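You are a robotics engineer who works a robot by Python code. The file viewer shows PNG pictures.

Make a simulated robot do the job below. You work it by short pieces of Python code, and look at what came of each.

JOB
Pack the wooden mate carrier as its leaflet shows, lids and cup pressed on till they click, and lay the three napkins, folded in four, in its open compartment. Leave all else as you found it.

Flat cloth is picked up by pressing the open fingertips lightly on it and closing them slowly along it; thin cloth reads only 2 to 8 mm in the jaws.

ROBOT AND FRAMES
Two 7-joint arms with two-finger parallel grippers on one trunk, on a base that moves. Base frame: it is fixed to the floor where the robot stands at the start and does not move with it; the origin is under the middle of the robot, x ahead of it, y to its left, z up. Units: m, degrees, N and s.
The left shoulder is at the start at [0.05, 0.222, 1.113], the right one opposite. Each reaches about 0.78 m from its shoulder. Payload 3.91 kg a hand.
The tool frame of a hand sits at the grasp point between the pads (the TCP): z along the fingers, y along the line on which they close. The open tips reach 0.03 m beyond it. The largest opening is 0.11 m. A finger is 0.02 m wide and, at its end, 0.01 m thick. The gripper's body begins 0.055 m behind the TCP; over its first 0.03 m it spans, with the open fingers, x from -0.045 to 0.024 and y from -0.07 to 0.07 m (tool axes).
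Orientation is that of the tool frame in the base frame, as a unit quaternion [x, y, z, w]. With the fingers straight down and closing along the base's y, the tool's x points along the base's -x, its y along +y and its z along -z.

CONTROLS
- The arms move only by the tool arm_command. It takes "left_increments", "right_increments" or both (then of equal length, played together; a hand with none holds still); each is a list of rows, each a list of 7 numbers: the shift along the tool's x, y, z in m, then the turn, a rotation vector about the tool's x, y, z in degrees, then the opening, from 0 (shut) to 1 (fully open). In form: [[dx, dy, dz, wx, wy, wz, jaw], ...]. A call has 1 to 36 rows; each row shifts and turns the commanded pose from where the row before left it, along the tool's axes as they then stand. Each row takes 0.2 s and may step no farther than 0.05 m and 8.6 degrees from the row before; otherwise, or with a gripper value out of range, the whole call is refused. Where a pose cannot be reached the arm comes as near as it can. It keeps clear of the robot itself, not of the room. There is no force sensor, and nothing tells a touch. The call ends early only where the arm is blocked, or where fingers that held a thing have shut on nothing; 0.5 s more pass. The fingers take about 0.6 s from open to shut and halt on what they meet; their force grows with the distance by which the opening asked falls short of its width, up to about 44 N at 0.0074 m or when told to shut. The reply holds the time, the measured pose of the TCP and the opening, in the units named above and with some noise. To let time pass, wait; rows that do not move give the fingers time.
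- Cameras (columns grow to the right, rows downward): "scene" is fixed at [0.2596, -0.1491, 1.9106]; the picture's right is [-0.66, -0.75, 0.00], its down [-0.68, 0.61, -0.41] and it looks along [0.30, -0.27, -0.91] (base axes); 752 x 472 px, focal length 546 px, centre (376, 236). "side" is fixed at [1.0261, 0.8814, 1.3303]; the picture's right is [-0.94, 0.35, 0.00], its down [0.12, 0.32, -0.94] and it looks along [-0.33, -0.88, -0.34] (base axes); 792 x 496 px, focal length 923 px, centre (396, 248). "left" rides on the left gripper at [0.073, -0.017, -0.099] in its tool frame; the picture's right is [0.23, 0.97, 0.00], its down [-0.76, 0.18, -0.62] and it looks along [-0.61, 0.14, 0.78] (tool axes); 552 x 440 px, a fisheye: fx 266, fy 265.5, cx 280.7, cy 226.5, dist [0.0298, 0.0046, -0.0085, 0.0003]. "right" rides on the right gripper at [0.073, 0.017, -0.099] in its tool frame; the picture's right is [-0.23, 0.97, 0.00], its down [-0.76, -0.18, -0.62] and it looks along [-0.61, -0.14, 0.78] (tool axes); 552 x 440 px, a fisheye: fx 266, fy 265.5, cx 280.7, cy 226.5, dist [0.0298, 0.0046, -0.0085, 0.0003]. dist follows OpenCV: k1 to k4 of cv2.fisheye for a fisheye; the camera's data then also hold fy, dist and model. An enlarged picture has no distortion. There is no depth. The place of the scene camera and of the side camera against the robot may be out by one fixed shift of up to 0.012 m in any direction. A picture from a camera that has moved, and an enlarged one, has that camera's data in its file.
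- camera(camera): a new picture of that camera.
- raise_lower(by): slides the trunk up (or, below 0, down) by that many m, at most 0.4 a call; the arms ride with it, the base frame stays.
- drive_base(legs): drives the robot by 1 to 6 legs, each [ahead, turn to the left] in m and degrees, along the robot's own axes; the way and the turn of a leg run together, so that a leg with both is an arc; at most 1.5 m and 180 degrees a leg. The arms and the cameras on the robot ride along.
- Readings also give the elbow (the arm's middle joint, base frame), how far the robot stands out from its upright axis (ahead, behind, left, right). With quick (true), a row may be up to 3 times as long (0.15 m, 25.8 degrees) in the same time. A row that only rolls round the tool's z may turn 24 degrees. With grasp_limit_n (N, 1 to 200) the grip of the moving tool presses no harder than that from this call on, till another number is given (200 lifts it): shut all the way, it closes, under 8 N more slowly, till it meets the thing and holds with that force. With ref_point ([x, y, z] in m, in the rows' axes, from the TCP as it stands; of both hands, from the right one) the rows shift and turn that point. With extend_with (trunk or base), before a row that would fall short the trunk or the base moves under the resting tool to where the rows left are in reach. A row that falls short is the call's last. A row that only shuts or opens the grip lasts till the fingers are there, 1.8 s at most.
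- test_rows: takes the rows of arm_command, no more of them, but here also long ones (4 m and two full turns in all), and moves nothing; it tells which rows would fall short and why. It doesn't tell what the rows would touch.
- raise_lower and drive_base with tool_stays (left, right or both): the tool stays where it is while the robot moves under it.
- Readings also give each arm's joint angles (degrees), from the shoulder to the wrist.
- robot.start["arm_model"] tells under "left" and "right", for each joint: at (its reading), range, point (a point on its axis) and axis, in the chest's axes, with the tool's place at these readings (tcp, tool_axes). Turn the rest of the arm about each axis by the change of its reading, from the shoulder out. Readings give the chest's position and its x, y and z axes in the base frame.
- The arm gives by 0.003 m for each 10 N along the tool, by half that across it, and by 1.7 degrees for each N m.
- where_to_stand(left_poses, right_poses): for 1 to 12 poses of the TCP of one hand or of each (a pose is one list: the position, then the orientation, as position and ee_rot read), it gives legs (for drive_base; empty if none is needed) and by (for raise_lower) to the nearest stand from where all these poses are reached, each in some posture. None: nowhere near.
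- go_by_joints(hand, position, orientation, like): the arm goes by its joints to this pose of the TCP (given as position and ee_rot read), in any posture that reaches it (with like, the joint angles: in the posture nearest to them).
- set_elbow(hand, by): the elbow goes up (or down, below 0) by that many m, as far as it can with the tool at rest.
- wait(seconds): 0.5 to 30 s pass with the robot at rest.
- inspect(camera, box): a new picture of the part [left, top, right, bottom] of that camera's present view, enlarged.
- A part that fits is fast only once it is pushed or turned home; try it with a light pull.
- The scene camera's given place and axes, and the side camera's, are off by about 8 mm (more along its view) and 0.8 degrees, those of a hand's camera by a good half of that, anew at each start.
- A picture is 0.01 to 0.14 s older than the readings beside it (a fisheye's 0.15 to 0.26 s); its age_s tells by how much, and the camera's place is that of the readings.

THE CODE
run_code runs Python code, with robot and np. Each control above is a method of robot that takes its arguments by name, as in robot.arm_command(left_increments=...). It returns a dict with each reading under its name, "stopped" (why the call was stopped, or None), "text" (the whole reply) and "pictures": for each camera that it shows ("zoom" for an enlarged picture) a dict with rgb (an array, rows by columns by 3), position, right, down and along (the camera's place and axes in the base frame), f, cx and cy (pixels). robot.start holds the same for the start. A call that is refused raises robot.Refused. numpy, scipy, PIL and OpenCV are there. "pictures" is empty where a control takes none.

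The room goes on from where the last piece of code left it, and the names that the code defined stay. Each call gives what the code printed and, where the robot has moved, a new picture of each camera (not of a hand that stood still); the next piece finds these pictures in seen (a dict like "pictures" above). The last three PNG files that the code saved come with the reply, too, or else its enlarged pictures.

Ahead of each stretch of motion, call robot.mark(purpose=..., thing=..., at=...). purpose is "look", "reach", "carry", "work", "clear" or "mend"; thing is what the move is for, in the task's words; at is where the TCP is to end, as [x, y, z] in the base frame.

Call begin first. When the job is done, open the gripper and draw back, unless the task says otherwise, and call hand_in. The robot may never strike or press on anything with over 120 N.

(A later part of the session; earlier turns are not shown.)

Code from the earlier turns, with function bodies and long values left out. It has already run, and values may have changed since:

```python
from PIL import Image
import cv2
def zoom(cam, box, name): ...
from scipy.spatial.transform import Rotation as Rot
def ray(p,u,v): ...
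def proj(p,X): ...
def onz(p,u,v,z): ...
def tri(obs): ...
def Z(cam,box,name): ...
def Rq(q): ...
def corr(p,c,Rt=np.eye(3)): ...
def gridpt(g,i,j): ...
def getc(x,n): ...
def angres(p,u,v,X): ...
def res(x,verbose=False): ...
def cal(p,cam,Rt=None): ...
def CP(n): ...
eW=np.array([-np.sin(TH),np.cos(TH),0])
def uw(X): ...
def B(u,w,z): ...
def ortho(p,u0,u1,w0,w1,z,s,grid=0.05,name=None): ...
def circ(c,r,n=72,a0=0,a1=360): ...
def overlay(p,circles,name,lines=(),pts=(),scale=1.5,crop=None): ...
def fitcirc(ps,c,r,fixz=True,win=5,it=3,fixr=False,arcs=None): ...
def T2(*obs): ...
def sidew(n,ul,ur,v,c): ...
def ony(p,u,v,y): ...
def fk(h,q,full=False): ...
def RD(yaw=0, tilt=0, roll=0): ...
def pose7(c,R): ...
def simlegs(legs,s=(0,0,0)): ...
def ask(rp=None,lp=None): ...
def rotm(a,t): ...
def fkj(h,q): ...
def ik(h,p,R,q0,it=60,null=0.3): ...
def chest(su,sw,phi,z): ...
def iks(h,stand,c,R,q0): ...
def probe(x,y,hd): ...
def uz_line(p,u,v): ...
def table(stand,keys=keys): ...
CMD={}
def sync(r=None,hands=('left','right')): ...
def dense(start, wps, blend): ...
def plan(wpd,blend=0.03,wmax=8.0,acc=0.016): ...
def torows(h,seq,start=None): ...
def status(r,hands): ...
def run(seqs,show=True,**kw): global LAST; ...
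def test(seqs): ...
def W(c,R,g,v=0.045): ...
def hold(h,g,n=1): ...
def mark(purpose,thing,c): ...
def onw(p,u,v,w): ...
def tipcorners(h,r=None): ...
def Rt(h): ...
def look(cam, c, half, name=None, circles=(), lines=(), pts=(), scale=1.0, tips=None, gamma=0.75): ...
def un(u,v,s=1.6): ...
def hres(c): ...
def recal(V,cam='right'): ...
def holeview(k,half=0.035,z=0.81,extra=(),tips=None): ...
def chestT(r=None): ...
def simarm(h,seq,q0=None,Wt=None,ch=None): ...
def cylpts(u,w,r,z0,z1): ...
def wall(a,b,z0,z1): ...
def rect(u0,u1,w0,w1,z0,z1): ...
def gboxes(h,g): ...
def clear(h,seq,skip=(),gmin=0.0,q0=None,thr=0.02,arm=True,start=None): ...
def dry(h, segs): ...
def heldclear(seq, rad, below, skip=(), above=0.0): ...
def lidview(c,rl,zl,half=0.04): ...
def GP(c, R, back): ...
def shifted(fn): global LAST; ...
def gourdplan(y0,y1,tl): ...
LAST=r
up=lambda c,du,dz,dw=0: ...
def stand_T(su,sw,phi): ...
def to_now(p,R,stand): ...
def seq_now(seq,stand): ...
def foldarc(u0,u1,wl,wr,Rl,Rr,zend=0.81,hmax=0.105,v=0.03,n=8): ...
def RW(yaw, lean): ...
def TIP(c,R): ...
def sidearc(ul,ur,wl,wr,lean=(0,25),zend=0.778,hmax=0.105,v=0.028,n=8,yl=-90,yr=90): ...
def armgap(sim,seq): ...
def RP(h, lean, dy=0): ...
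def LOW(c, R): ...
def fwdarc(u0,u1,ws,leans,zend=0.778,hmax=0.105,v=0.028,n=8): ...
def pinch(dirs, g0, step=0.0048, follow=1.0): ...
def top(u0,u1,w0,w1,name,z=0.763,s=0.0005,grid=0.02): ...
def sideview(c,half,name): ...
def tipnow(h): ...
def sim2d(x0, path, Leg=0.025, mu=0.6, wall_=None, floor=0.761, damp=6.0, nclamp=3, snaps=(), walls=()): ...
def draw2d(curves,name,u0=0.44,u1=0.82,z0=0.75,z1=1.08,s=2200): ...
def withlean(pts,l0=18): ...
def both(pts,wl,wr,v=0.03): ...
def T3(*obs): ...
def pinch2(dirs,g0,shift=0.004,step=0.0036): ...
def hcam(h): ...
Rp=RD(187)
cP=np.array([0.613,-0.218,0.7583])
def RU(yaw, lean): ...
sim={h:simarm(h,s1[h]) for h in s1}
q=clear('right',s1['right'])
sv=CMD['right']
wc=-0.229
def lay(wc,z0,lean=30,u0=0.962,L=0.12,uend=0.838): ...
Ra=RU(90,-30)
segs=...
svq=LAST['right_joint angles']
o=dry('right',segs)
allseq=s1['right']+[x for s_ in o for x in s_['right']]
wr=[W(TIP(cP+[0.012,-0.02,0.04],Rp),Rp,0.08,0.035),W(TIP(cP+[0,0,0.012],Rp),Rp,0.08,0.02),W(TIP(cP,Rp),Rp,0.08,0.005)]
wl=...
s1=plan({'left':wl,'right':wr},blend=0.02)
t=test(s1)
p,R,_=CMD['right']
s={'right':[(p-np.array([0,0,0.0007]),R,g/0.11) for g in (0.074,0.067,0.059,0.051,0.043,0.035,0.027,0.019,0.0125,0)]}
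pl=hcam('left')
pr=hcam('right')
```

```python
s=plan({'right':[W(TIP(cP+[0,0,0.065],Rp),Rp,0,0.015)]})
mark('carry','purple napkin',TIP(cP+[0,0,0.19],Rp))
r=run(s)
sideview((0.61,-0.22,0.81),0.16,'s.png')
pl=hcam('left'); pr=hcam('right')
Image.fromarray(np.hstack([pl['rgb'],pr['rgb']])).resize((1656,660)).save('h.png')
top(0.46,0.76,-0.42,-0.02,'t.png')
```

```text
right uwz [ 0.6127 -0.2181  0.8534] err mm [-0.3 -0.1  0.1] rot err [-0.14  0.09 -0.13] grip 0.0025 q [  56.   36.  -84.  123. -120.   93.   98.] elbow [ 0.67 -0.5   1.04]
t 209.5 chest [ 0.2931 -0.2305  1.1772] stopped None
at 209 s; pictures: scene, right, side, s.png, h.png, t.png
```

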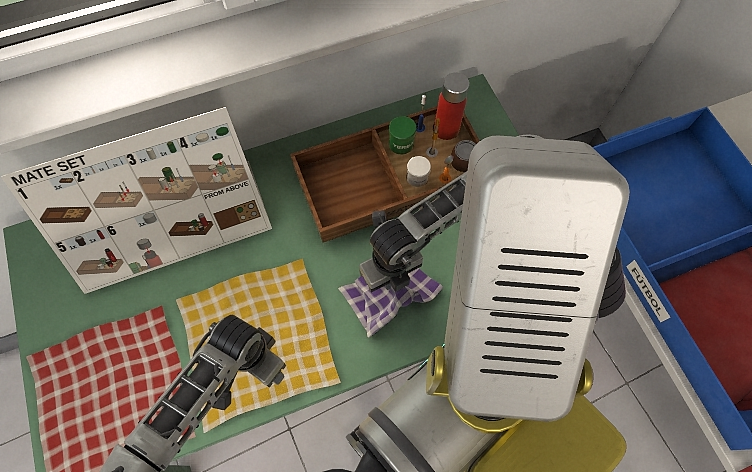

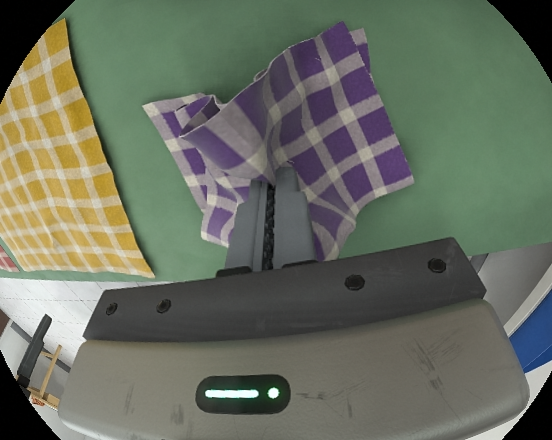

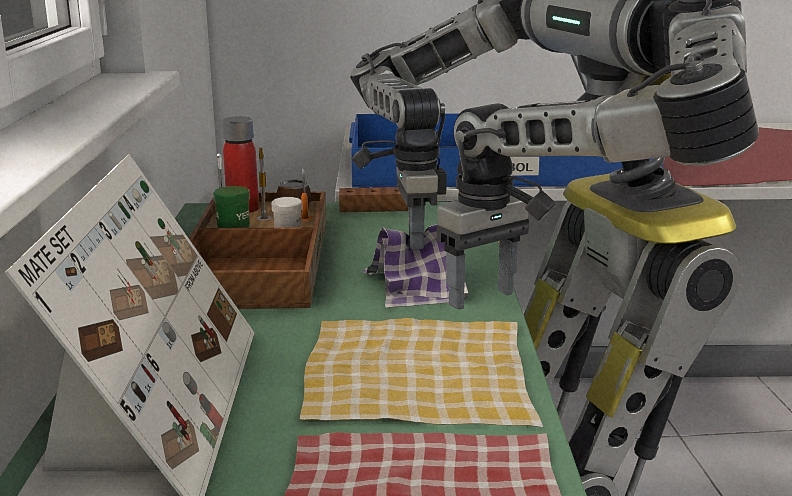

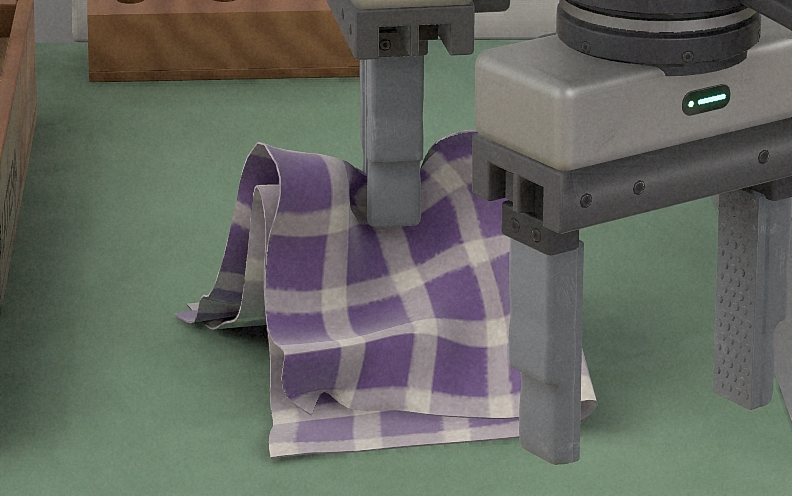

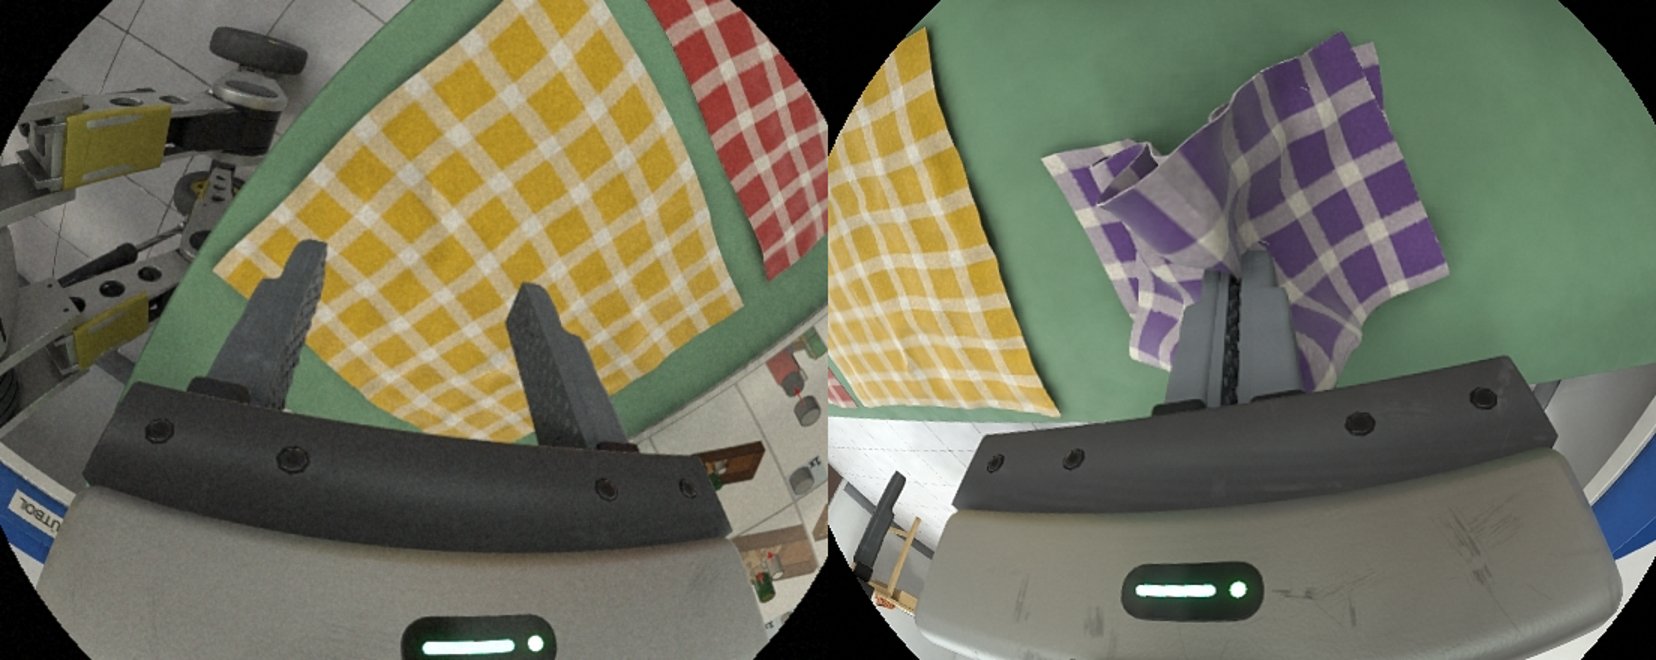

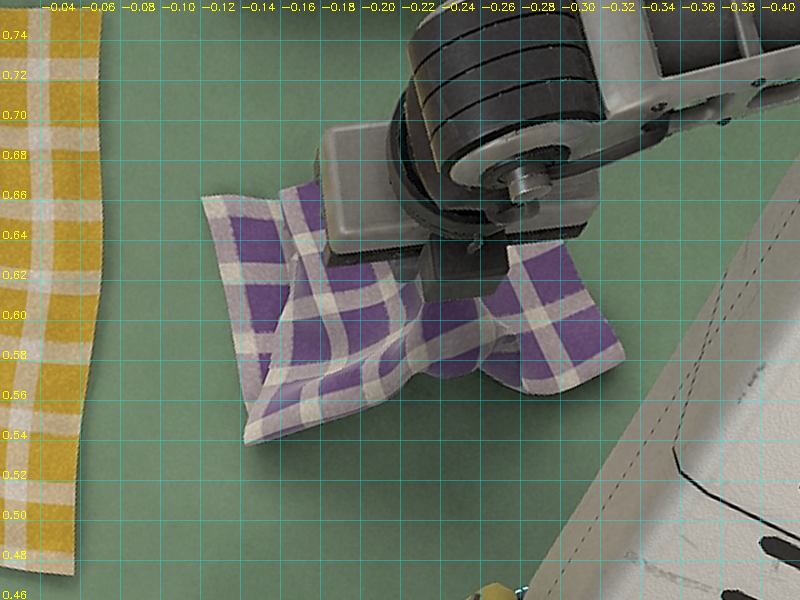

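```python
Ra=RU(270,-20)
wp=[W(TIP((0.625,-0.218,0.925),RU(192,-3)),RU(192,-3),0,0.025),W(TIP((0.73,-0.225,0.972),RU(225,-14)),RU(225,-14),0,0.03),W(TIP((0.83,-0.229,0.968),RU(255,-18)),RU(255,-18),0,0.03),W(TIP((0.905,-0.229,0.945),Ra),Ra,0,0.025)]
s=plan({'right':wp},blend=0.05)
clear('right',s['right']); t=test(s); assert 'every row is in reach' in t['text']
mark('carry','purple napkin',TIP((0.905,-0.229,0.945),Ra))
r=run(s)
sideview((0.89,-0.23,0.87),0.18,'s.png')
look('scene',(0.89,-0.23,0.85),0.18,'t.png')
```

```text
clear: {}
  arm: {} elbow z min 1.04 end [ 0.7  -0.49  1.14] q [  82.   36.  -83.   85. -115.   84.  -21.] margins [88. 59. 64. 16. 45. 11. 74.] maxerr 0.0000
17 rows: every row is in reach
right uwz [ 0.895  -0.2291  0.9734] err mm [ 0.3 -0.1  0.2] rot err [ 0.04  0.08 -0.01] grip 0.0023 q [  84.   36.  -85.   85. -114.   83.  -21.] elbow [ 0.7  -0.49  1.15]
t 213.5 chest [ 0.2931 -0.2305  1.1768] stopped None
at 214 s; pictures: scene, right, side, s.png, t.png
```

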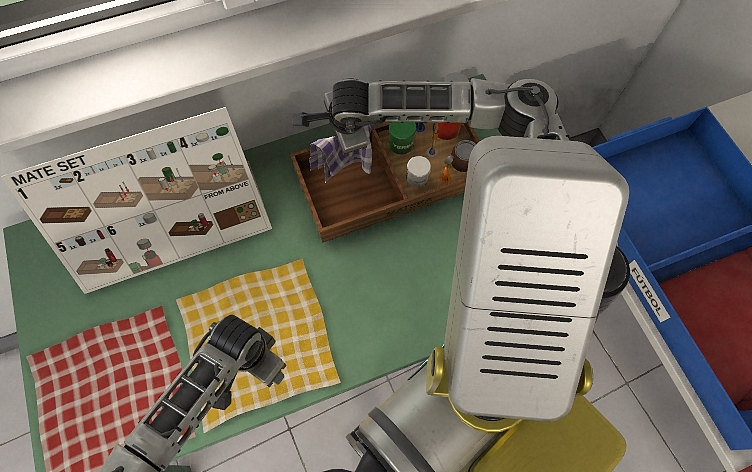

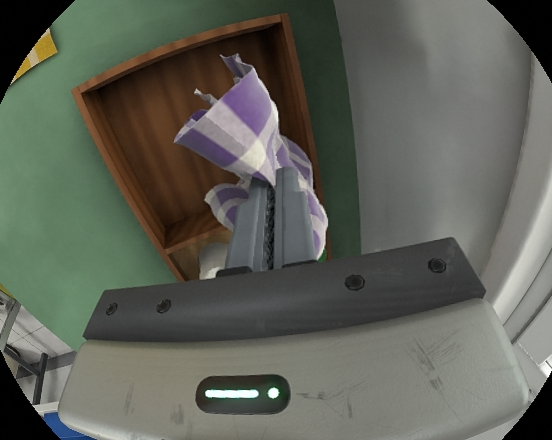

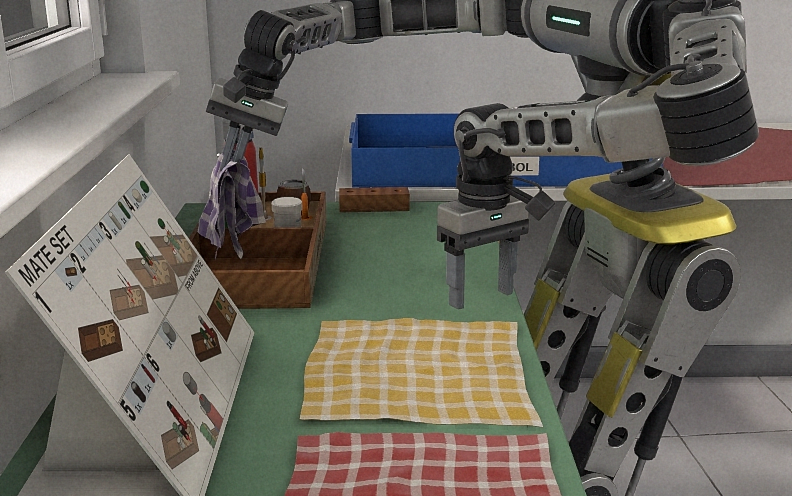

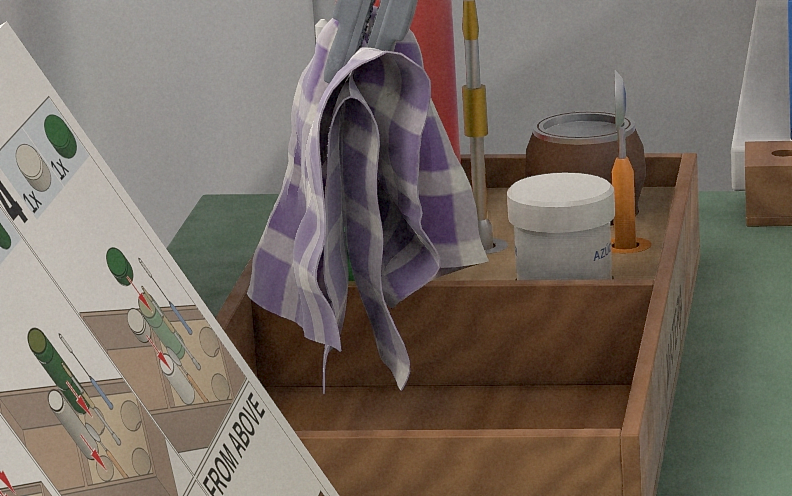

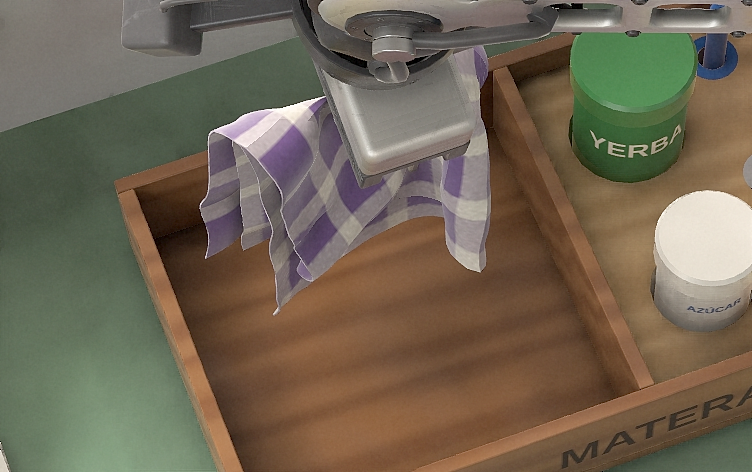

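```python
ps=look('side',(0.89,-0.23,0.87),0.18,'s.png',scale=1.6)
pc=look('scene',(0.89,-0.23,0.85),0.18,'t.png',scale=1.6)
print(ps['rgb'].shape,pc['rgb'].shape)
print('lead crease corner',T3((ps,486,262),(pc,480,271)))
print('lead inner free',T3((ps,403,390),(pc,276,316)))
print('lead outer free',T3((ps,437,274),(pc,310,281)))
print('trail inner free',T3((ps,324,393),(pc,244,250)))
print('trail outer free',T3((ps,338,351),(pc,208,259)))
print('trail crease', onw(ps,248,297,-0.29), onw(ps,248,297,-0.26))
print(tipnow('right'))
```

```text
(496, 792, 3) (472, 752, 3)
lead crease corner (array([ 0.8552, -0.27  ,  0.8494]), array([0.0003, 0.0003]))
lead inner free (array([ 0.8822, -0.1751,  0.8224]), array([0.0002, 0.0002]))
lead outer free (array([ 0.8668, -0.1905,  0.8707]), array([0.0004, 0.0004]))
trail inner free (array([ 0.9186, -0.1725,  0.8237]), array([0.0028, 0.0028]))
trail outer free (array([ 0.9063, -0.1523,  0.8498]), array([0.0015, 0.0015]))
trail crease [ 0.9706 -0.29    0.8266] [ 0.9642 -0.26    0.8369]
[ 0.905 -0.229  0.945]
at 214 s; pictures: s.png, t.png
```

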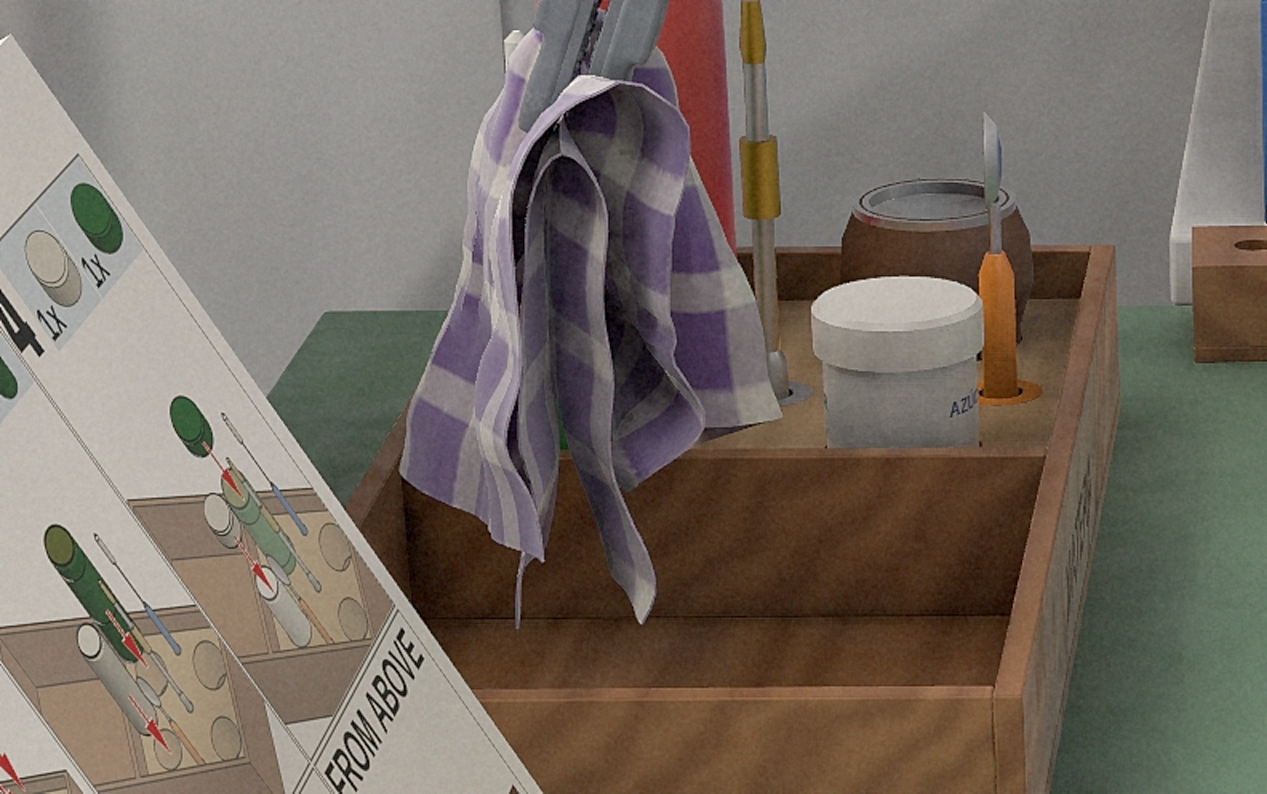

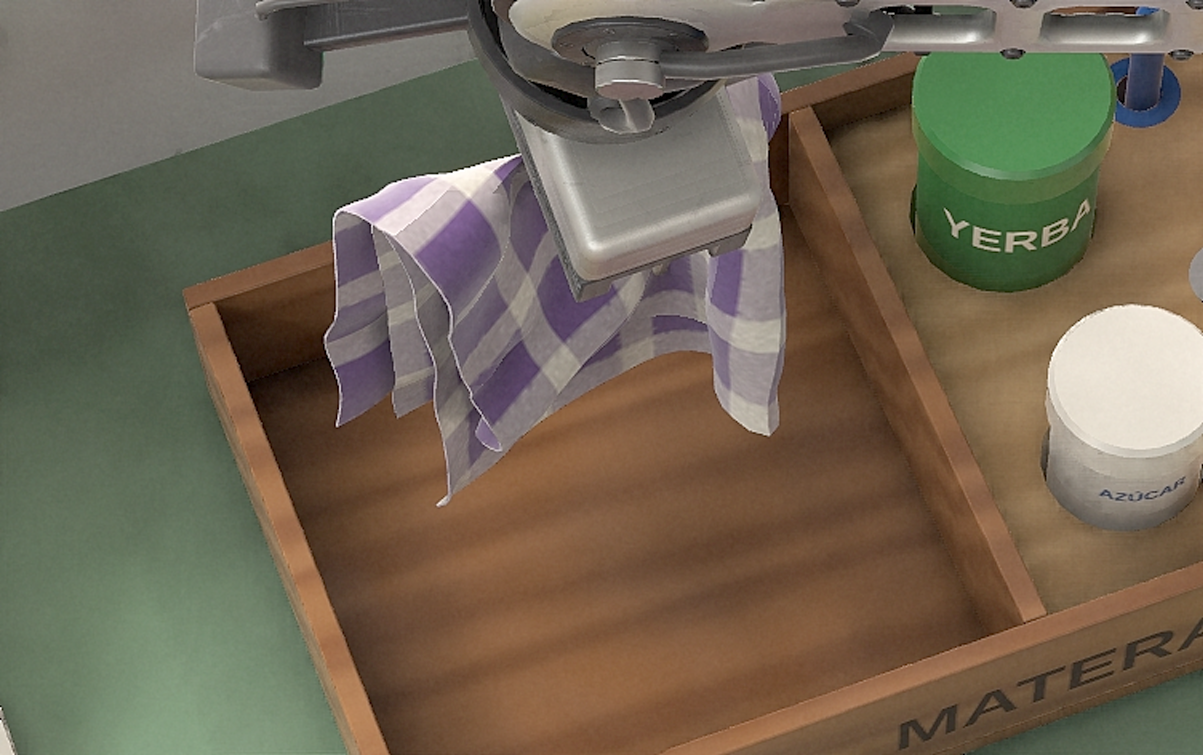

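```python
print('table back edge',uw(onz(pc,0/1.6,211/1.6,0.7603)).round(3),uw(onz(pc,470/1.6,62/1.6,0.7603)).round(3))
def LW(u,z,lean,v,w=-0.232,g=0): 
    R=RU(270,-lean); return W(TIP((u,w,z),R),R,g,v)
wp1=[LW(0.985,0.958,36,0.03),LW(1.045,0.945,46,0.025),LW(1.05,0.895,46,0.02)]
wp2=[LW(0.97,0.875,44,0.02),LW(0.905,0.84,38,0.02)]
wp3=[LW(0.855,0.805,30,0.015),LW(0.84,0.79,27,0.012)]
o=dry('right',[('out',wp1,0.03,(),0),('in',wp2,0.03,(),0),('down',wp3,0.02,(),0.02)])
test({'right':[x for s_ in o for x in s_['right']]})
```

```text
table back edge [ 1.074 -0.084  0.76 ] [ 1.073 -0.248  0.76 ]
out 9
  clear: {}
  arm: {} elbow z min 1.11 end [ 0.71 -0.44  1.11] q [  77.   27.  -92.   59. -141.   55.  -18.] margins [ 86.  50.  55.  57.  23.  33. 151.] maxerr 0.0000
in 9
  clear: {}
  arm: {} elbow z min 1.09 end [ 0.69 -0.5   1.09] q [  71.   37.  -94.   92. -146.   71.   -0.] margins [ 94.  52.  53.  52.  17.  44. 156.] maxerr 0.0000
down 7
  clear: {'carrier': (0.0122, 'fin', 6)}
  arm: {} elbow z min 1.08 end [ 0.68 -0.5   1.08] q [  66.   37.  -95.   96. -140.   72.    1.] margins [100.  60.  52.  48.  19.  43. 171.] maxerr 0.0000
25 rows: every row is in reach
at 214 s; pictures: scene, side
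```

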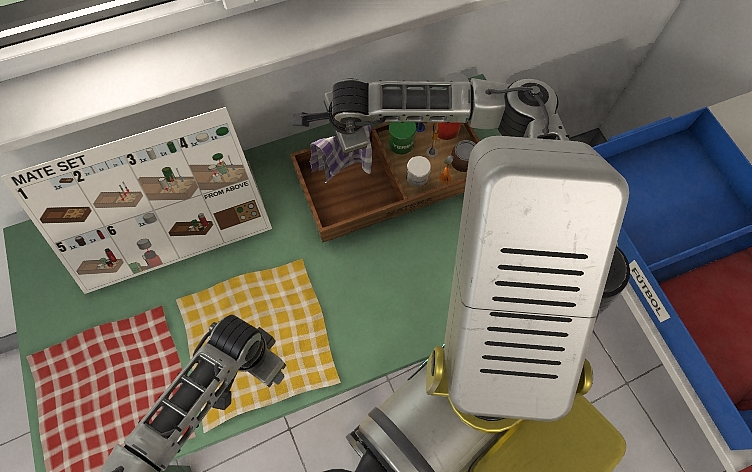

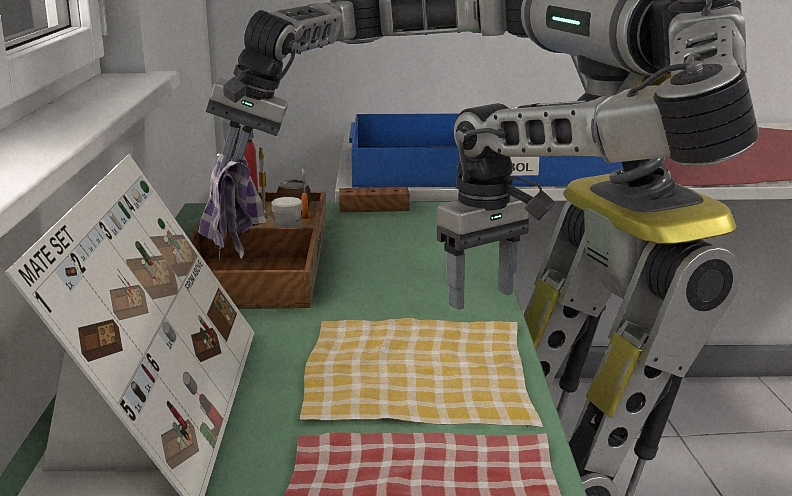

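```python
for cam in ('side','scene'):
    p=cal(robot.camera(camera=cam)['pictures'][cam],cam); im=p['rgb'].copy()
    for z,c in ((1.03,(255,0,0)),(1.0,(0,0,255))):
        for w in np.arange(-0.8,0.6,0.1):
            q=proj(p,B(1.06,w,z)); cv2.circle(im,(int(round(q[0])),int(round(q[1]))),2,c,-1)
    Image.fromarray(im).save(cam+'_.png')
```

```text
at 214 s; pictures: side_.png, scene_.png
```

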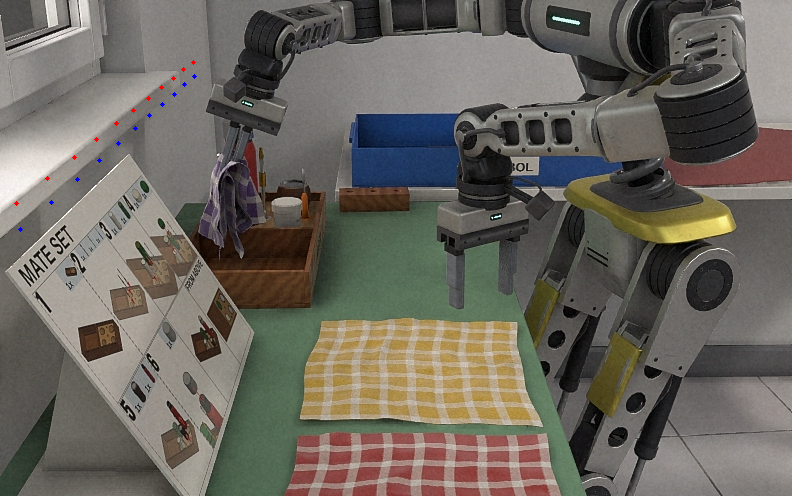

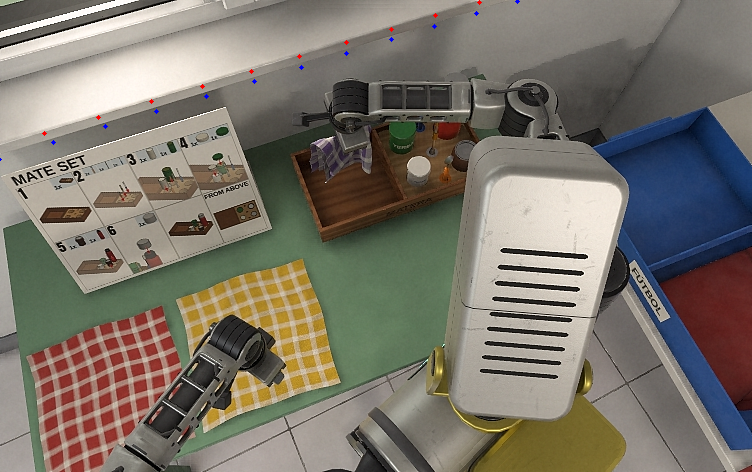

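```python
wp1=[LW(0.985,0.955,38,0.03),LW(1.043,0.94,50,0.025),LW(1.045,0.895,50,0.02)]
s=plan({'right':wp1},blend=0.03); clear('right',s['right'],thr=0.04); t=test(s); assert 'every row is in reach' in t['text']
mark('carry','purple napkin',TIP((0.84,-0.232,0.79),RU(270,-27)))
r=run(s)
pc=look('scene',(1.0,-0.23,0.85),0.18,'t.png',scale=1.3)
pr=hcam('right'); Image.fromarray(pr['rgb']).resize((1104,880)).save('h.png')
```

```text
clear: {}
  arm: {} elbow z min 1.11 end [ 0.7  -0.45  1.11] q [  76.   29.  -93.   64. -148.   55.  -11.] margins [ 86.  52.  54.  59.  16.  33. 151.] maxerr 0.0000
9 rows: every row is in reach
right uwz [ 1.022  -0.2318  0.9144] err mm [-0.   0.2  0.1] rot err [ 0.02  0.18 -0.06] grip 0.0023 q [  75.   29.  -92.   64. -148.   55.  -12.] elbow [ 0.7  -0.45  1.11]
t 216.2 chest [ 0.2931 -0.2306  1.1768] stopped None
at 217 s; pictures: scene, right, side, t.png, h.png
```

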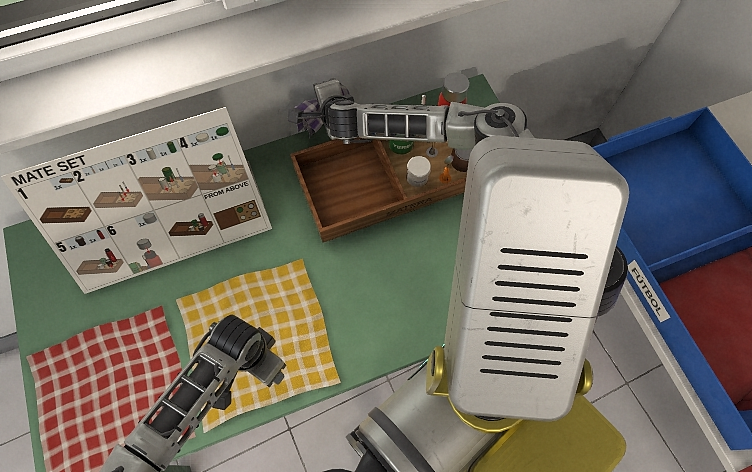

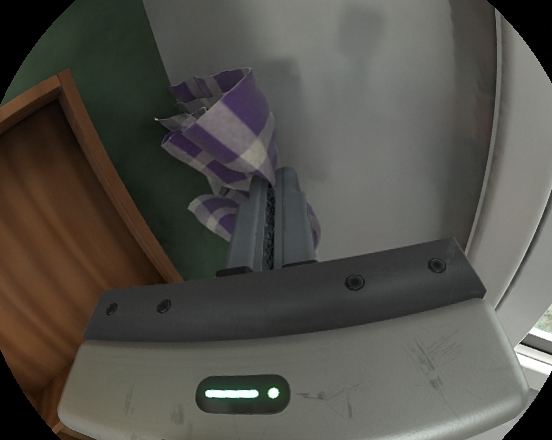

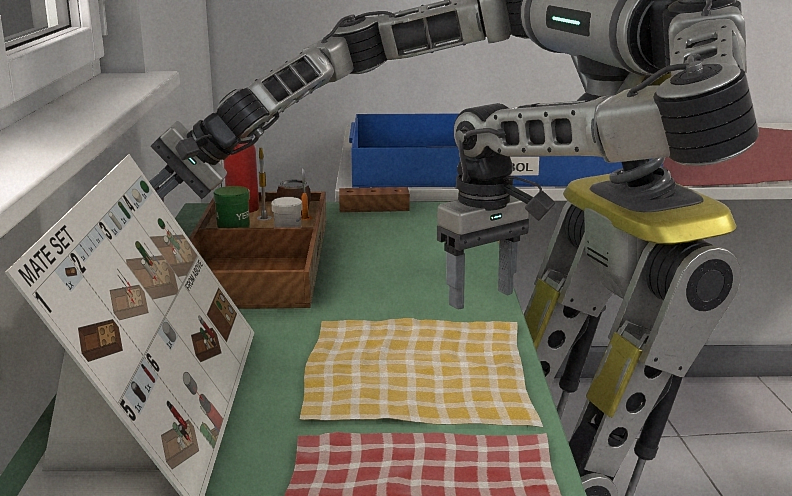

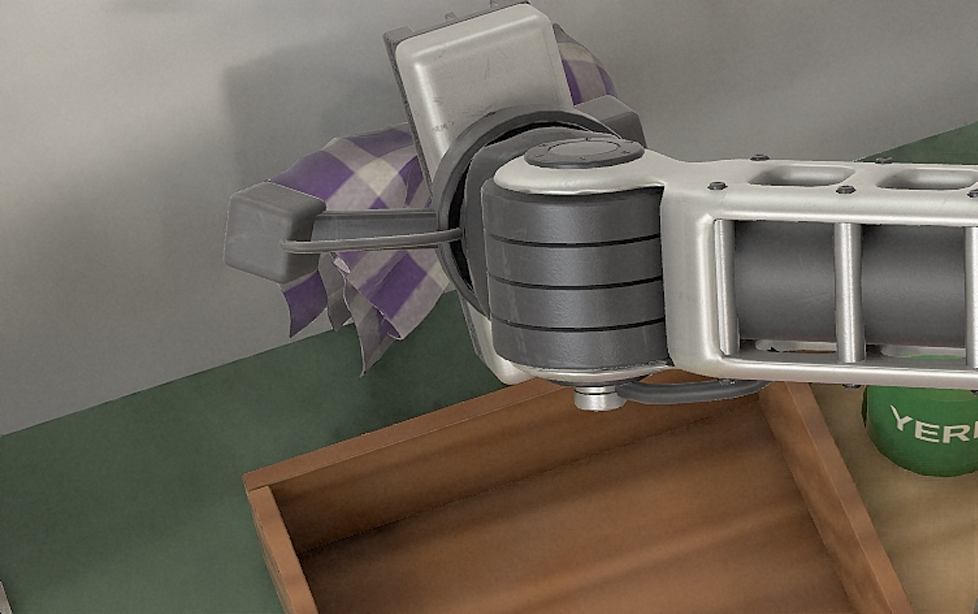

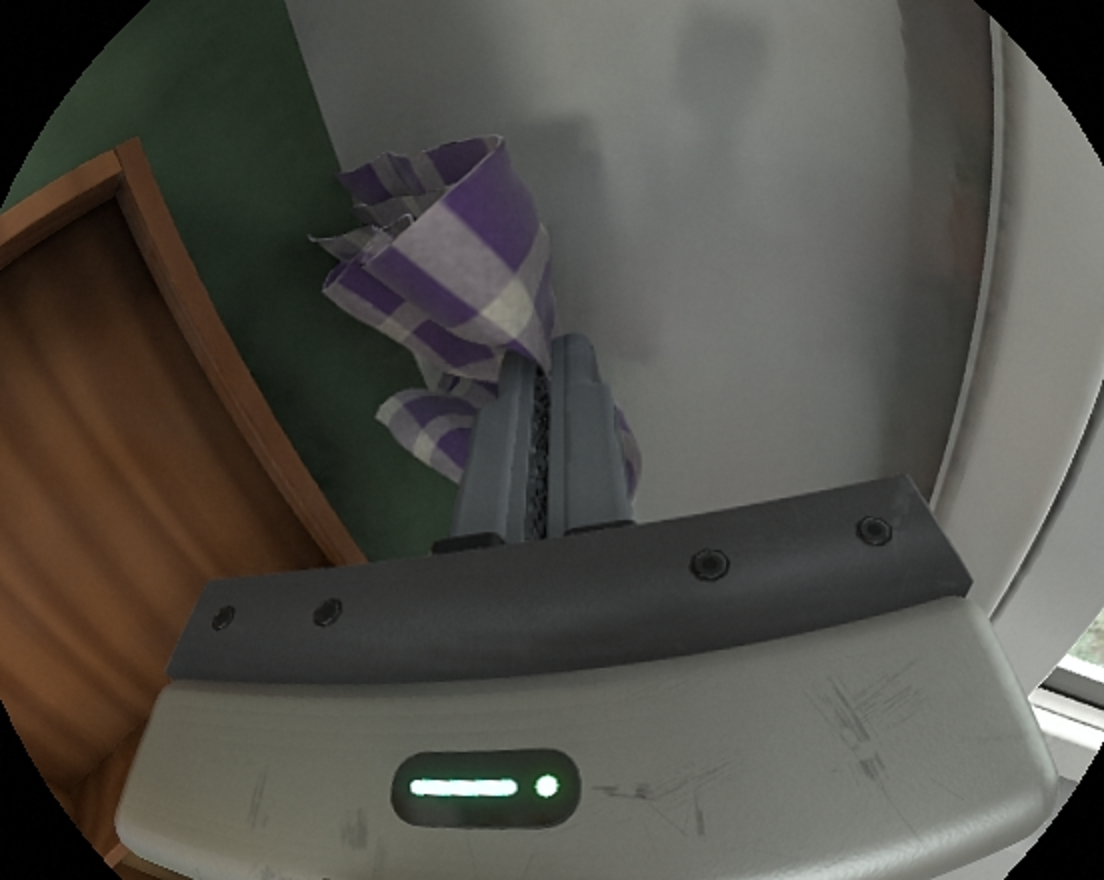

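```python
wp2=[LW(0.97,0.872,50,0.022),LW(0.91,0.84,44,0.02),LW(0.882,0.818,38,0.015)]
s=plan({'right':wp2},blend=0.03); clear('right',s['right'],thr=0.03); t=test(s); assert 'every row is in reach' in t['text']
r=run(s)
pc=look('scene',(0.9,-0.23,0.80),0.18,'t.png',scale=1.3)
ps=look('side',(0.89,-0.23,0.83),0.15,'s.png',scale=1.3)
pr=hcam('right'); Image.fromarray(pr['rgb']).resize((1104,880)).save('h.png')
```

```text
clear: {'carrier': (0.028, 'body', 10)}
  arm: {} elbow z min 1.08 end [ 0.69 -0.5   1.08] q [  67.   37.  -95.   95. -150.   72.    4.] margins [ 95.  53.  52.  49.   8.  43. 162.] maxerr 0.0000
11 rows: every row is in reach
right uwz [ 0.8628 -0.2319  0.8414] err mm [-0.7  0.1 -0.2] rot err [ 0.01  0.14 -0.12] grip 0.0023 q [  68.   37.  -96.   95. -150.   72.    4.] elbow [ 0.69 -0.5   1.08]
t 219.2 chest [ 0.293  -0.2304  1.1779] stopped None
at 220 s; pictures: scene, right, side, t.png, s.png, h.png
```

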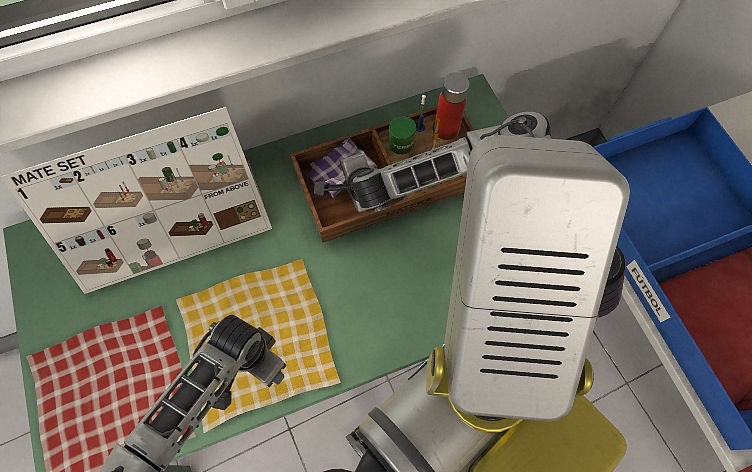

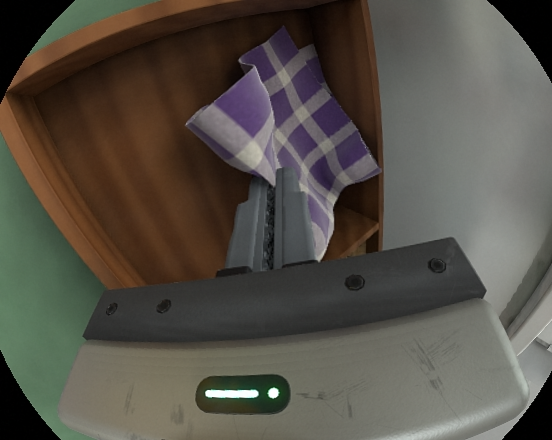

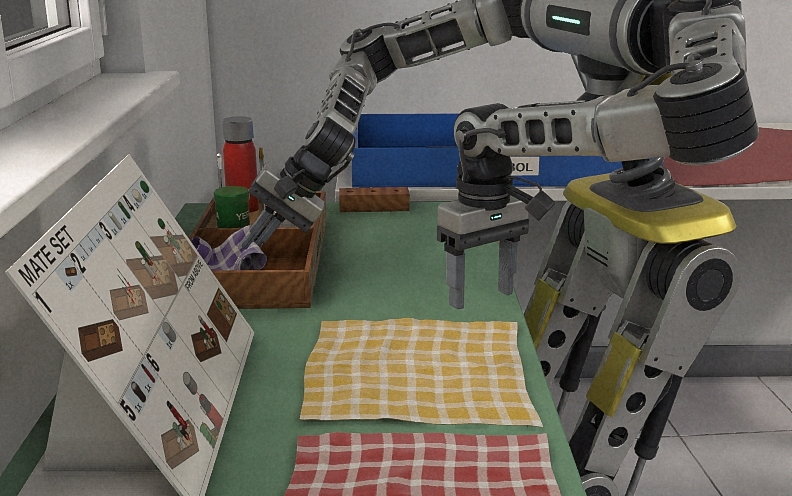

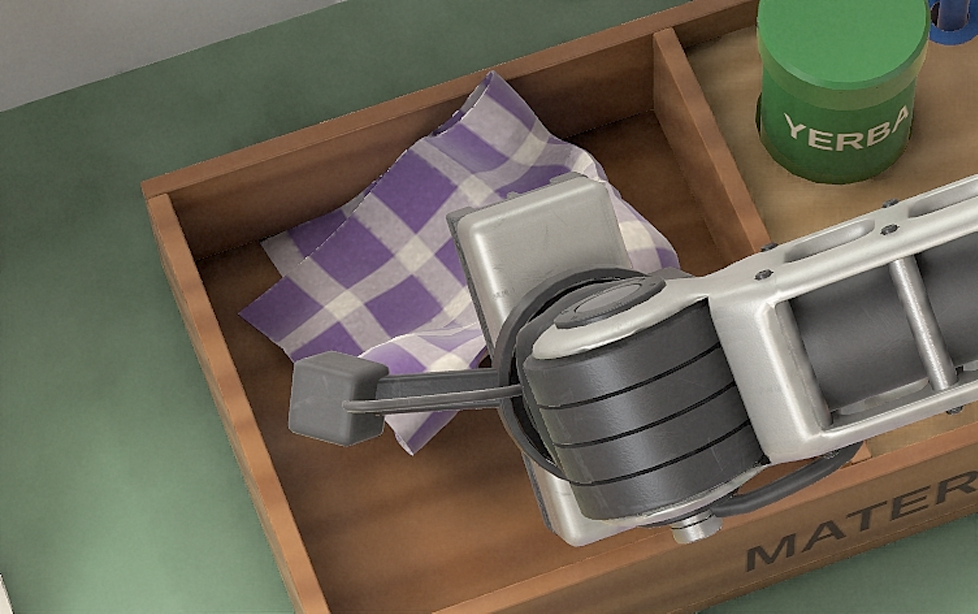

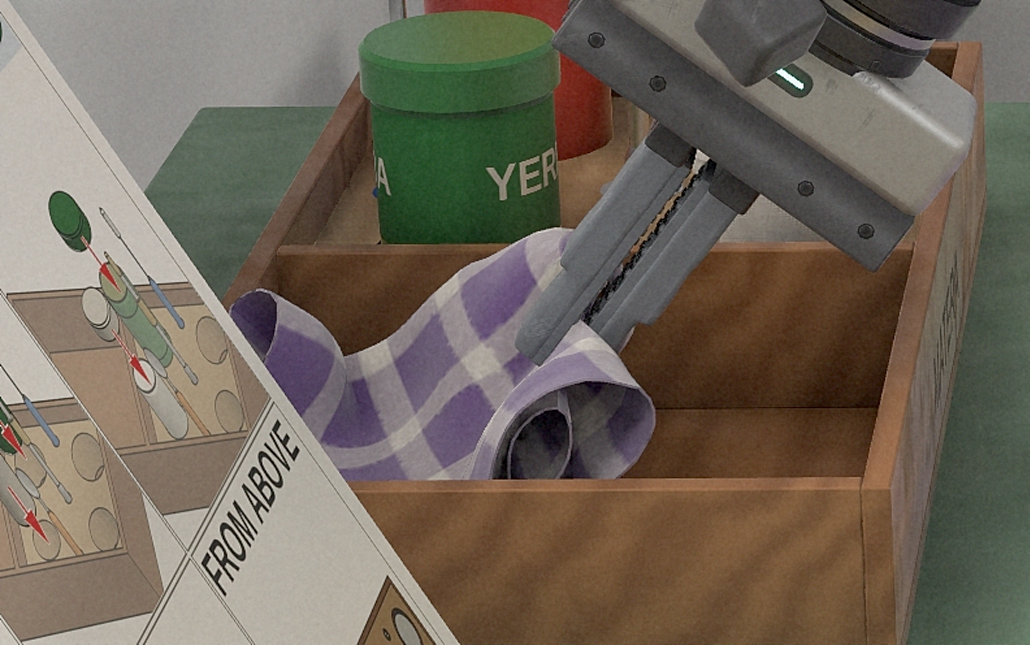

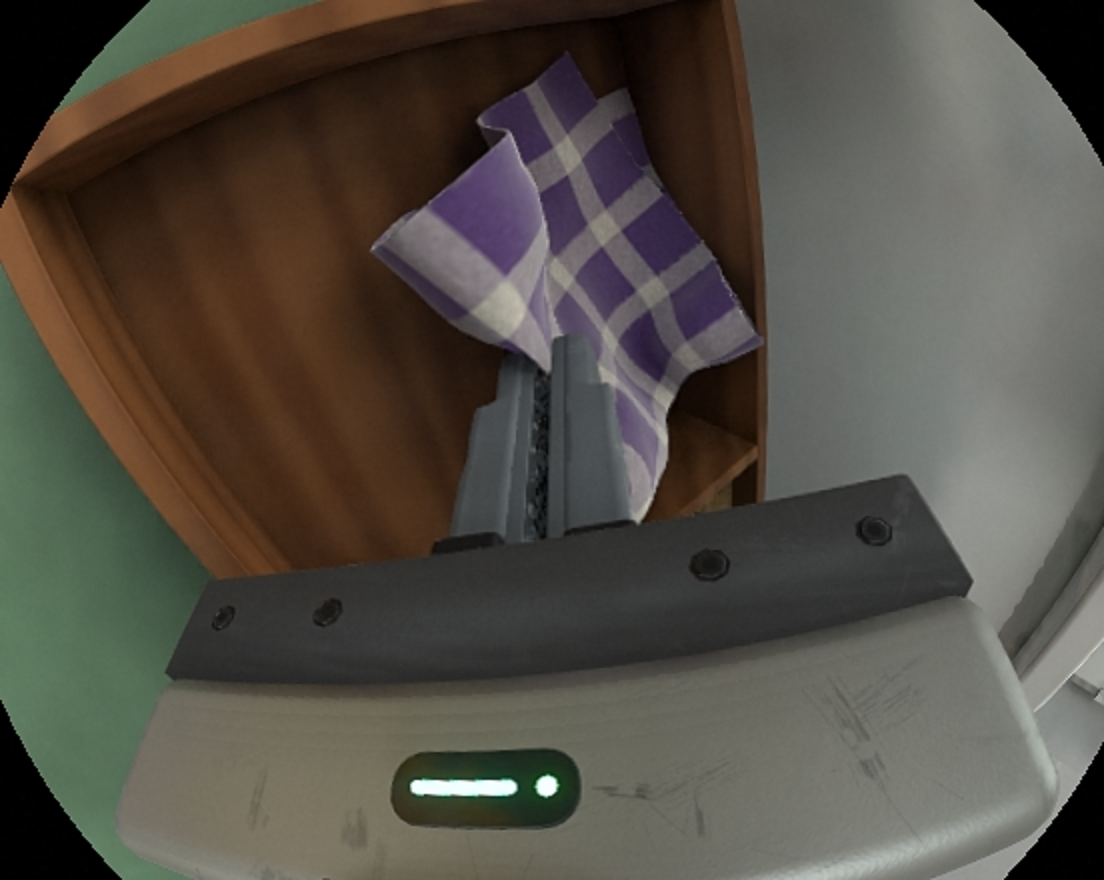

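```python
wp3=[LW(0.856,0.798,32,0.015,w=-0.234),LW(0.842,0.784,28,0.012,w=-0.235)]
s=plan({'right':wp3},blend=0.02); clear('right',s['right'],thr=0.03,gmin=0.02); t=test(s); assert 'every row is in reach' in t['text']
r=run(s)
pc=look('scene',(0.88,-0.23,0.80),0.16,'t.png',scale=1.3)
ps=look('side',(0.87,-0.23,0.82),0.15,'s.png',scale=1.3)
pr=hcam('right'); Image.fromarray(pr['rgb']).resize((1104,880)).save('h.png')
```

```text
clear: {'carrier': (0.0102, 'fin', 4)}
  arm: {} elbow z min 1.07 end [ 0.68 -0.5   1.07] q [  65.   38.  -95.   95. -142.   71.    2.] margins [103.  60.  51.  48.  15.  44. 168.] maxerr 0.0000
5 rows: every row is in reach
right uwz [ 0.8275 -0.2341  0.8105] err mm [-0.4  0.9  0. ] rot err [-0.21 -0.03 -0.19] grip 0.0023 q [  65.   37.  -95.   95. -142.   71.    2.] elbow [ 0.68 -0.5   1.07]
t 221.1 chest [ 0.2931 -0.2305  1.1779] stopped None
at 221 s; pictures: scene, right, side, t.png, s.png, h.png
```

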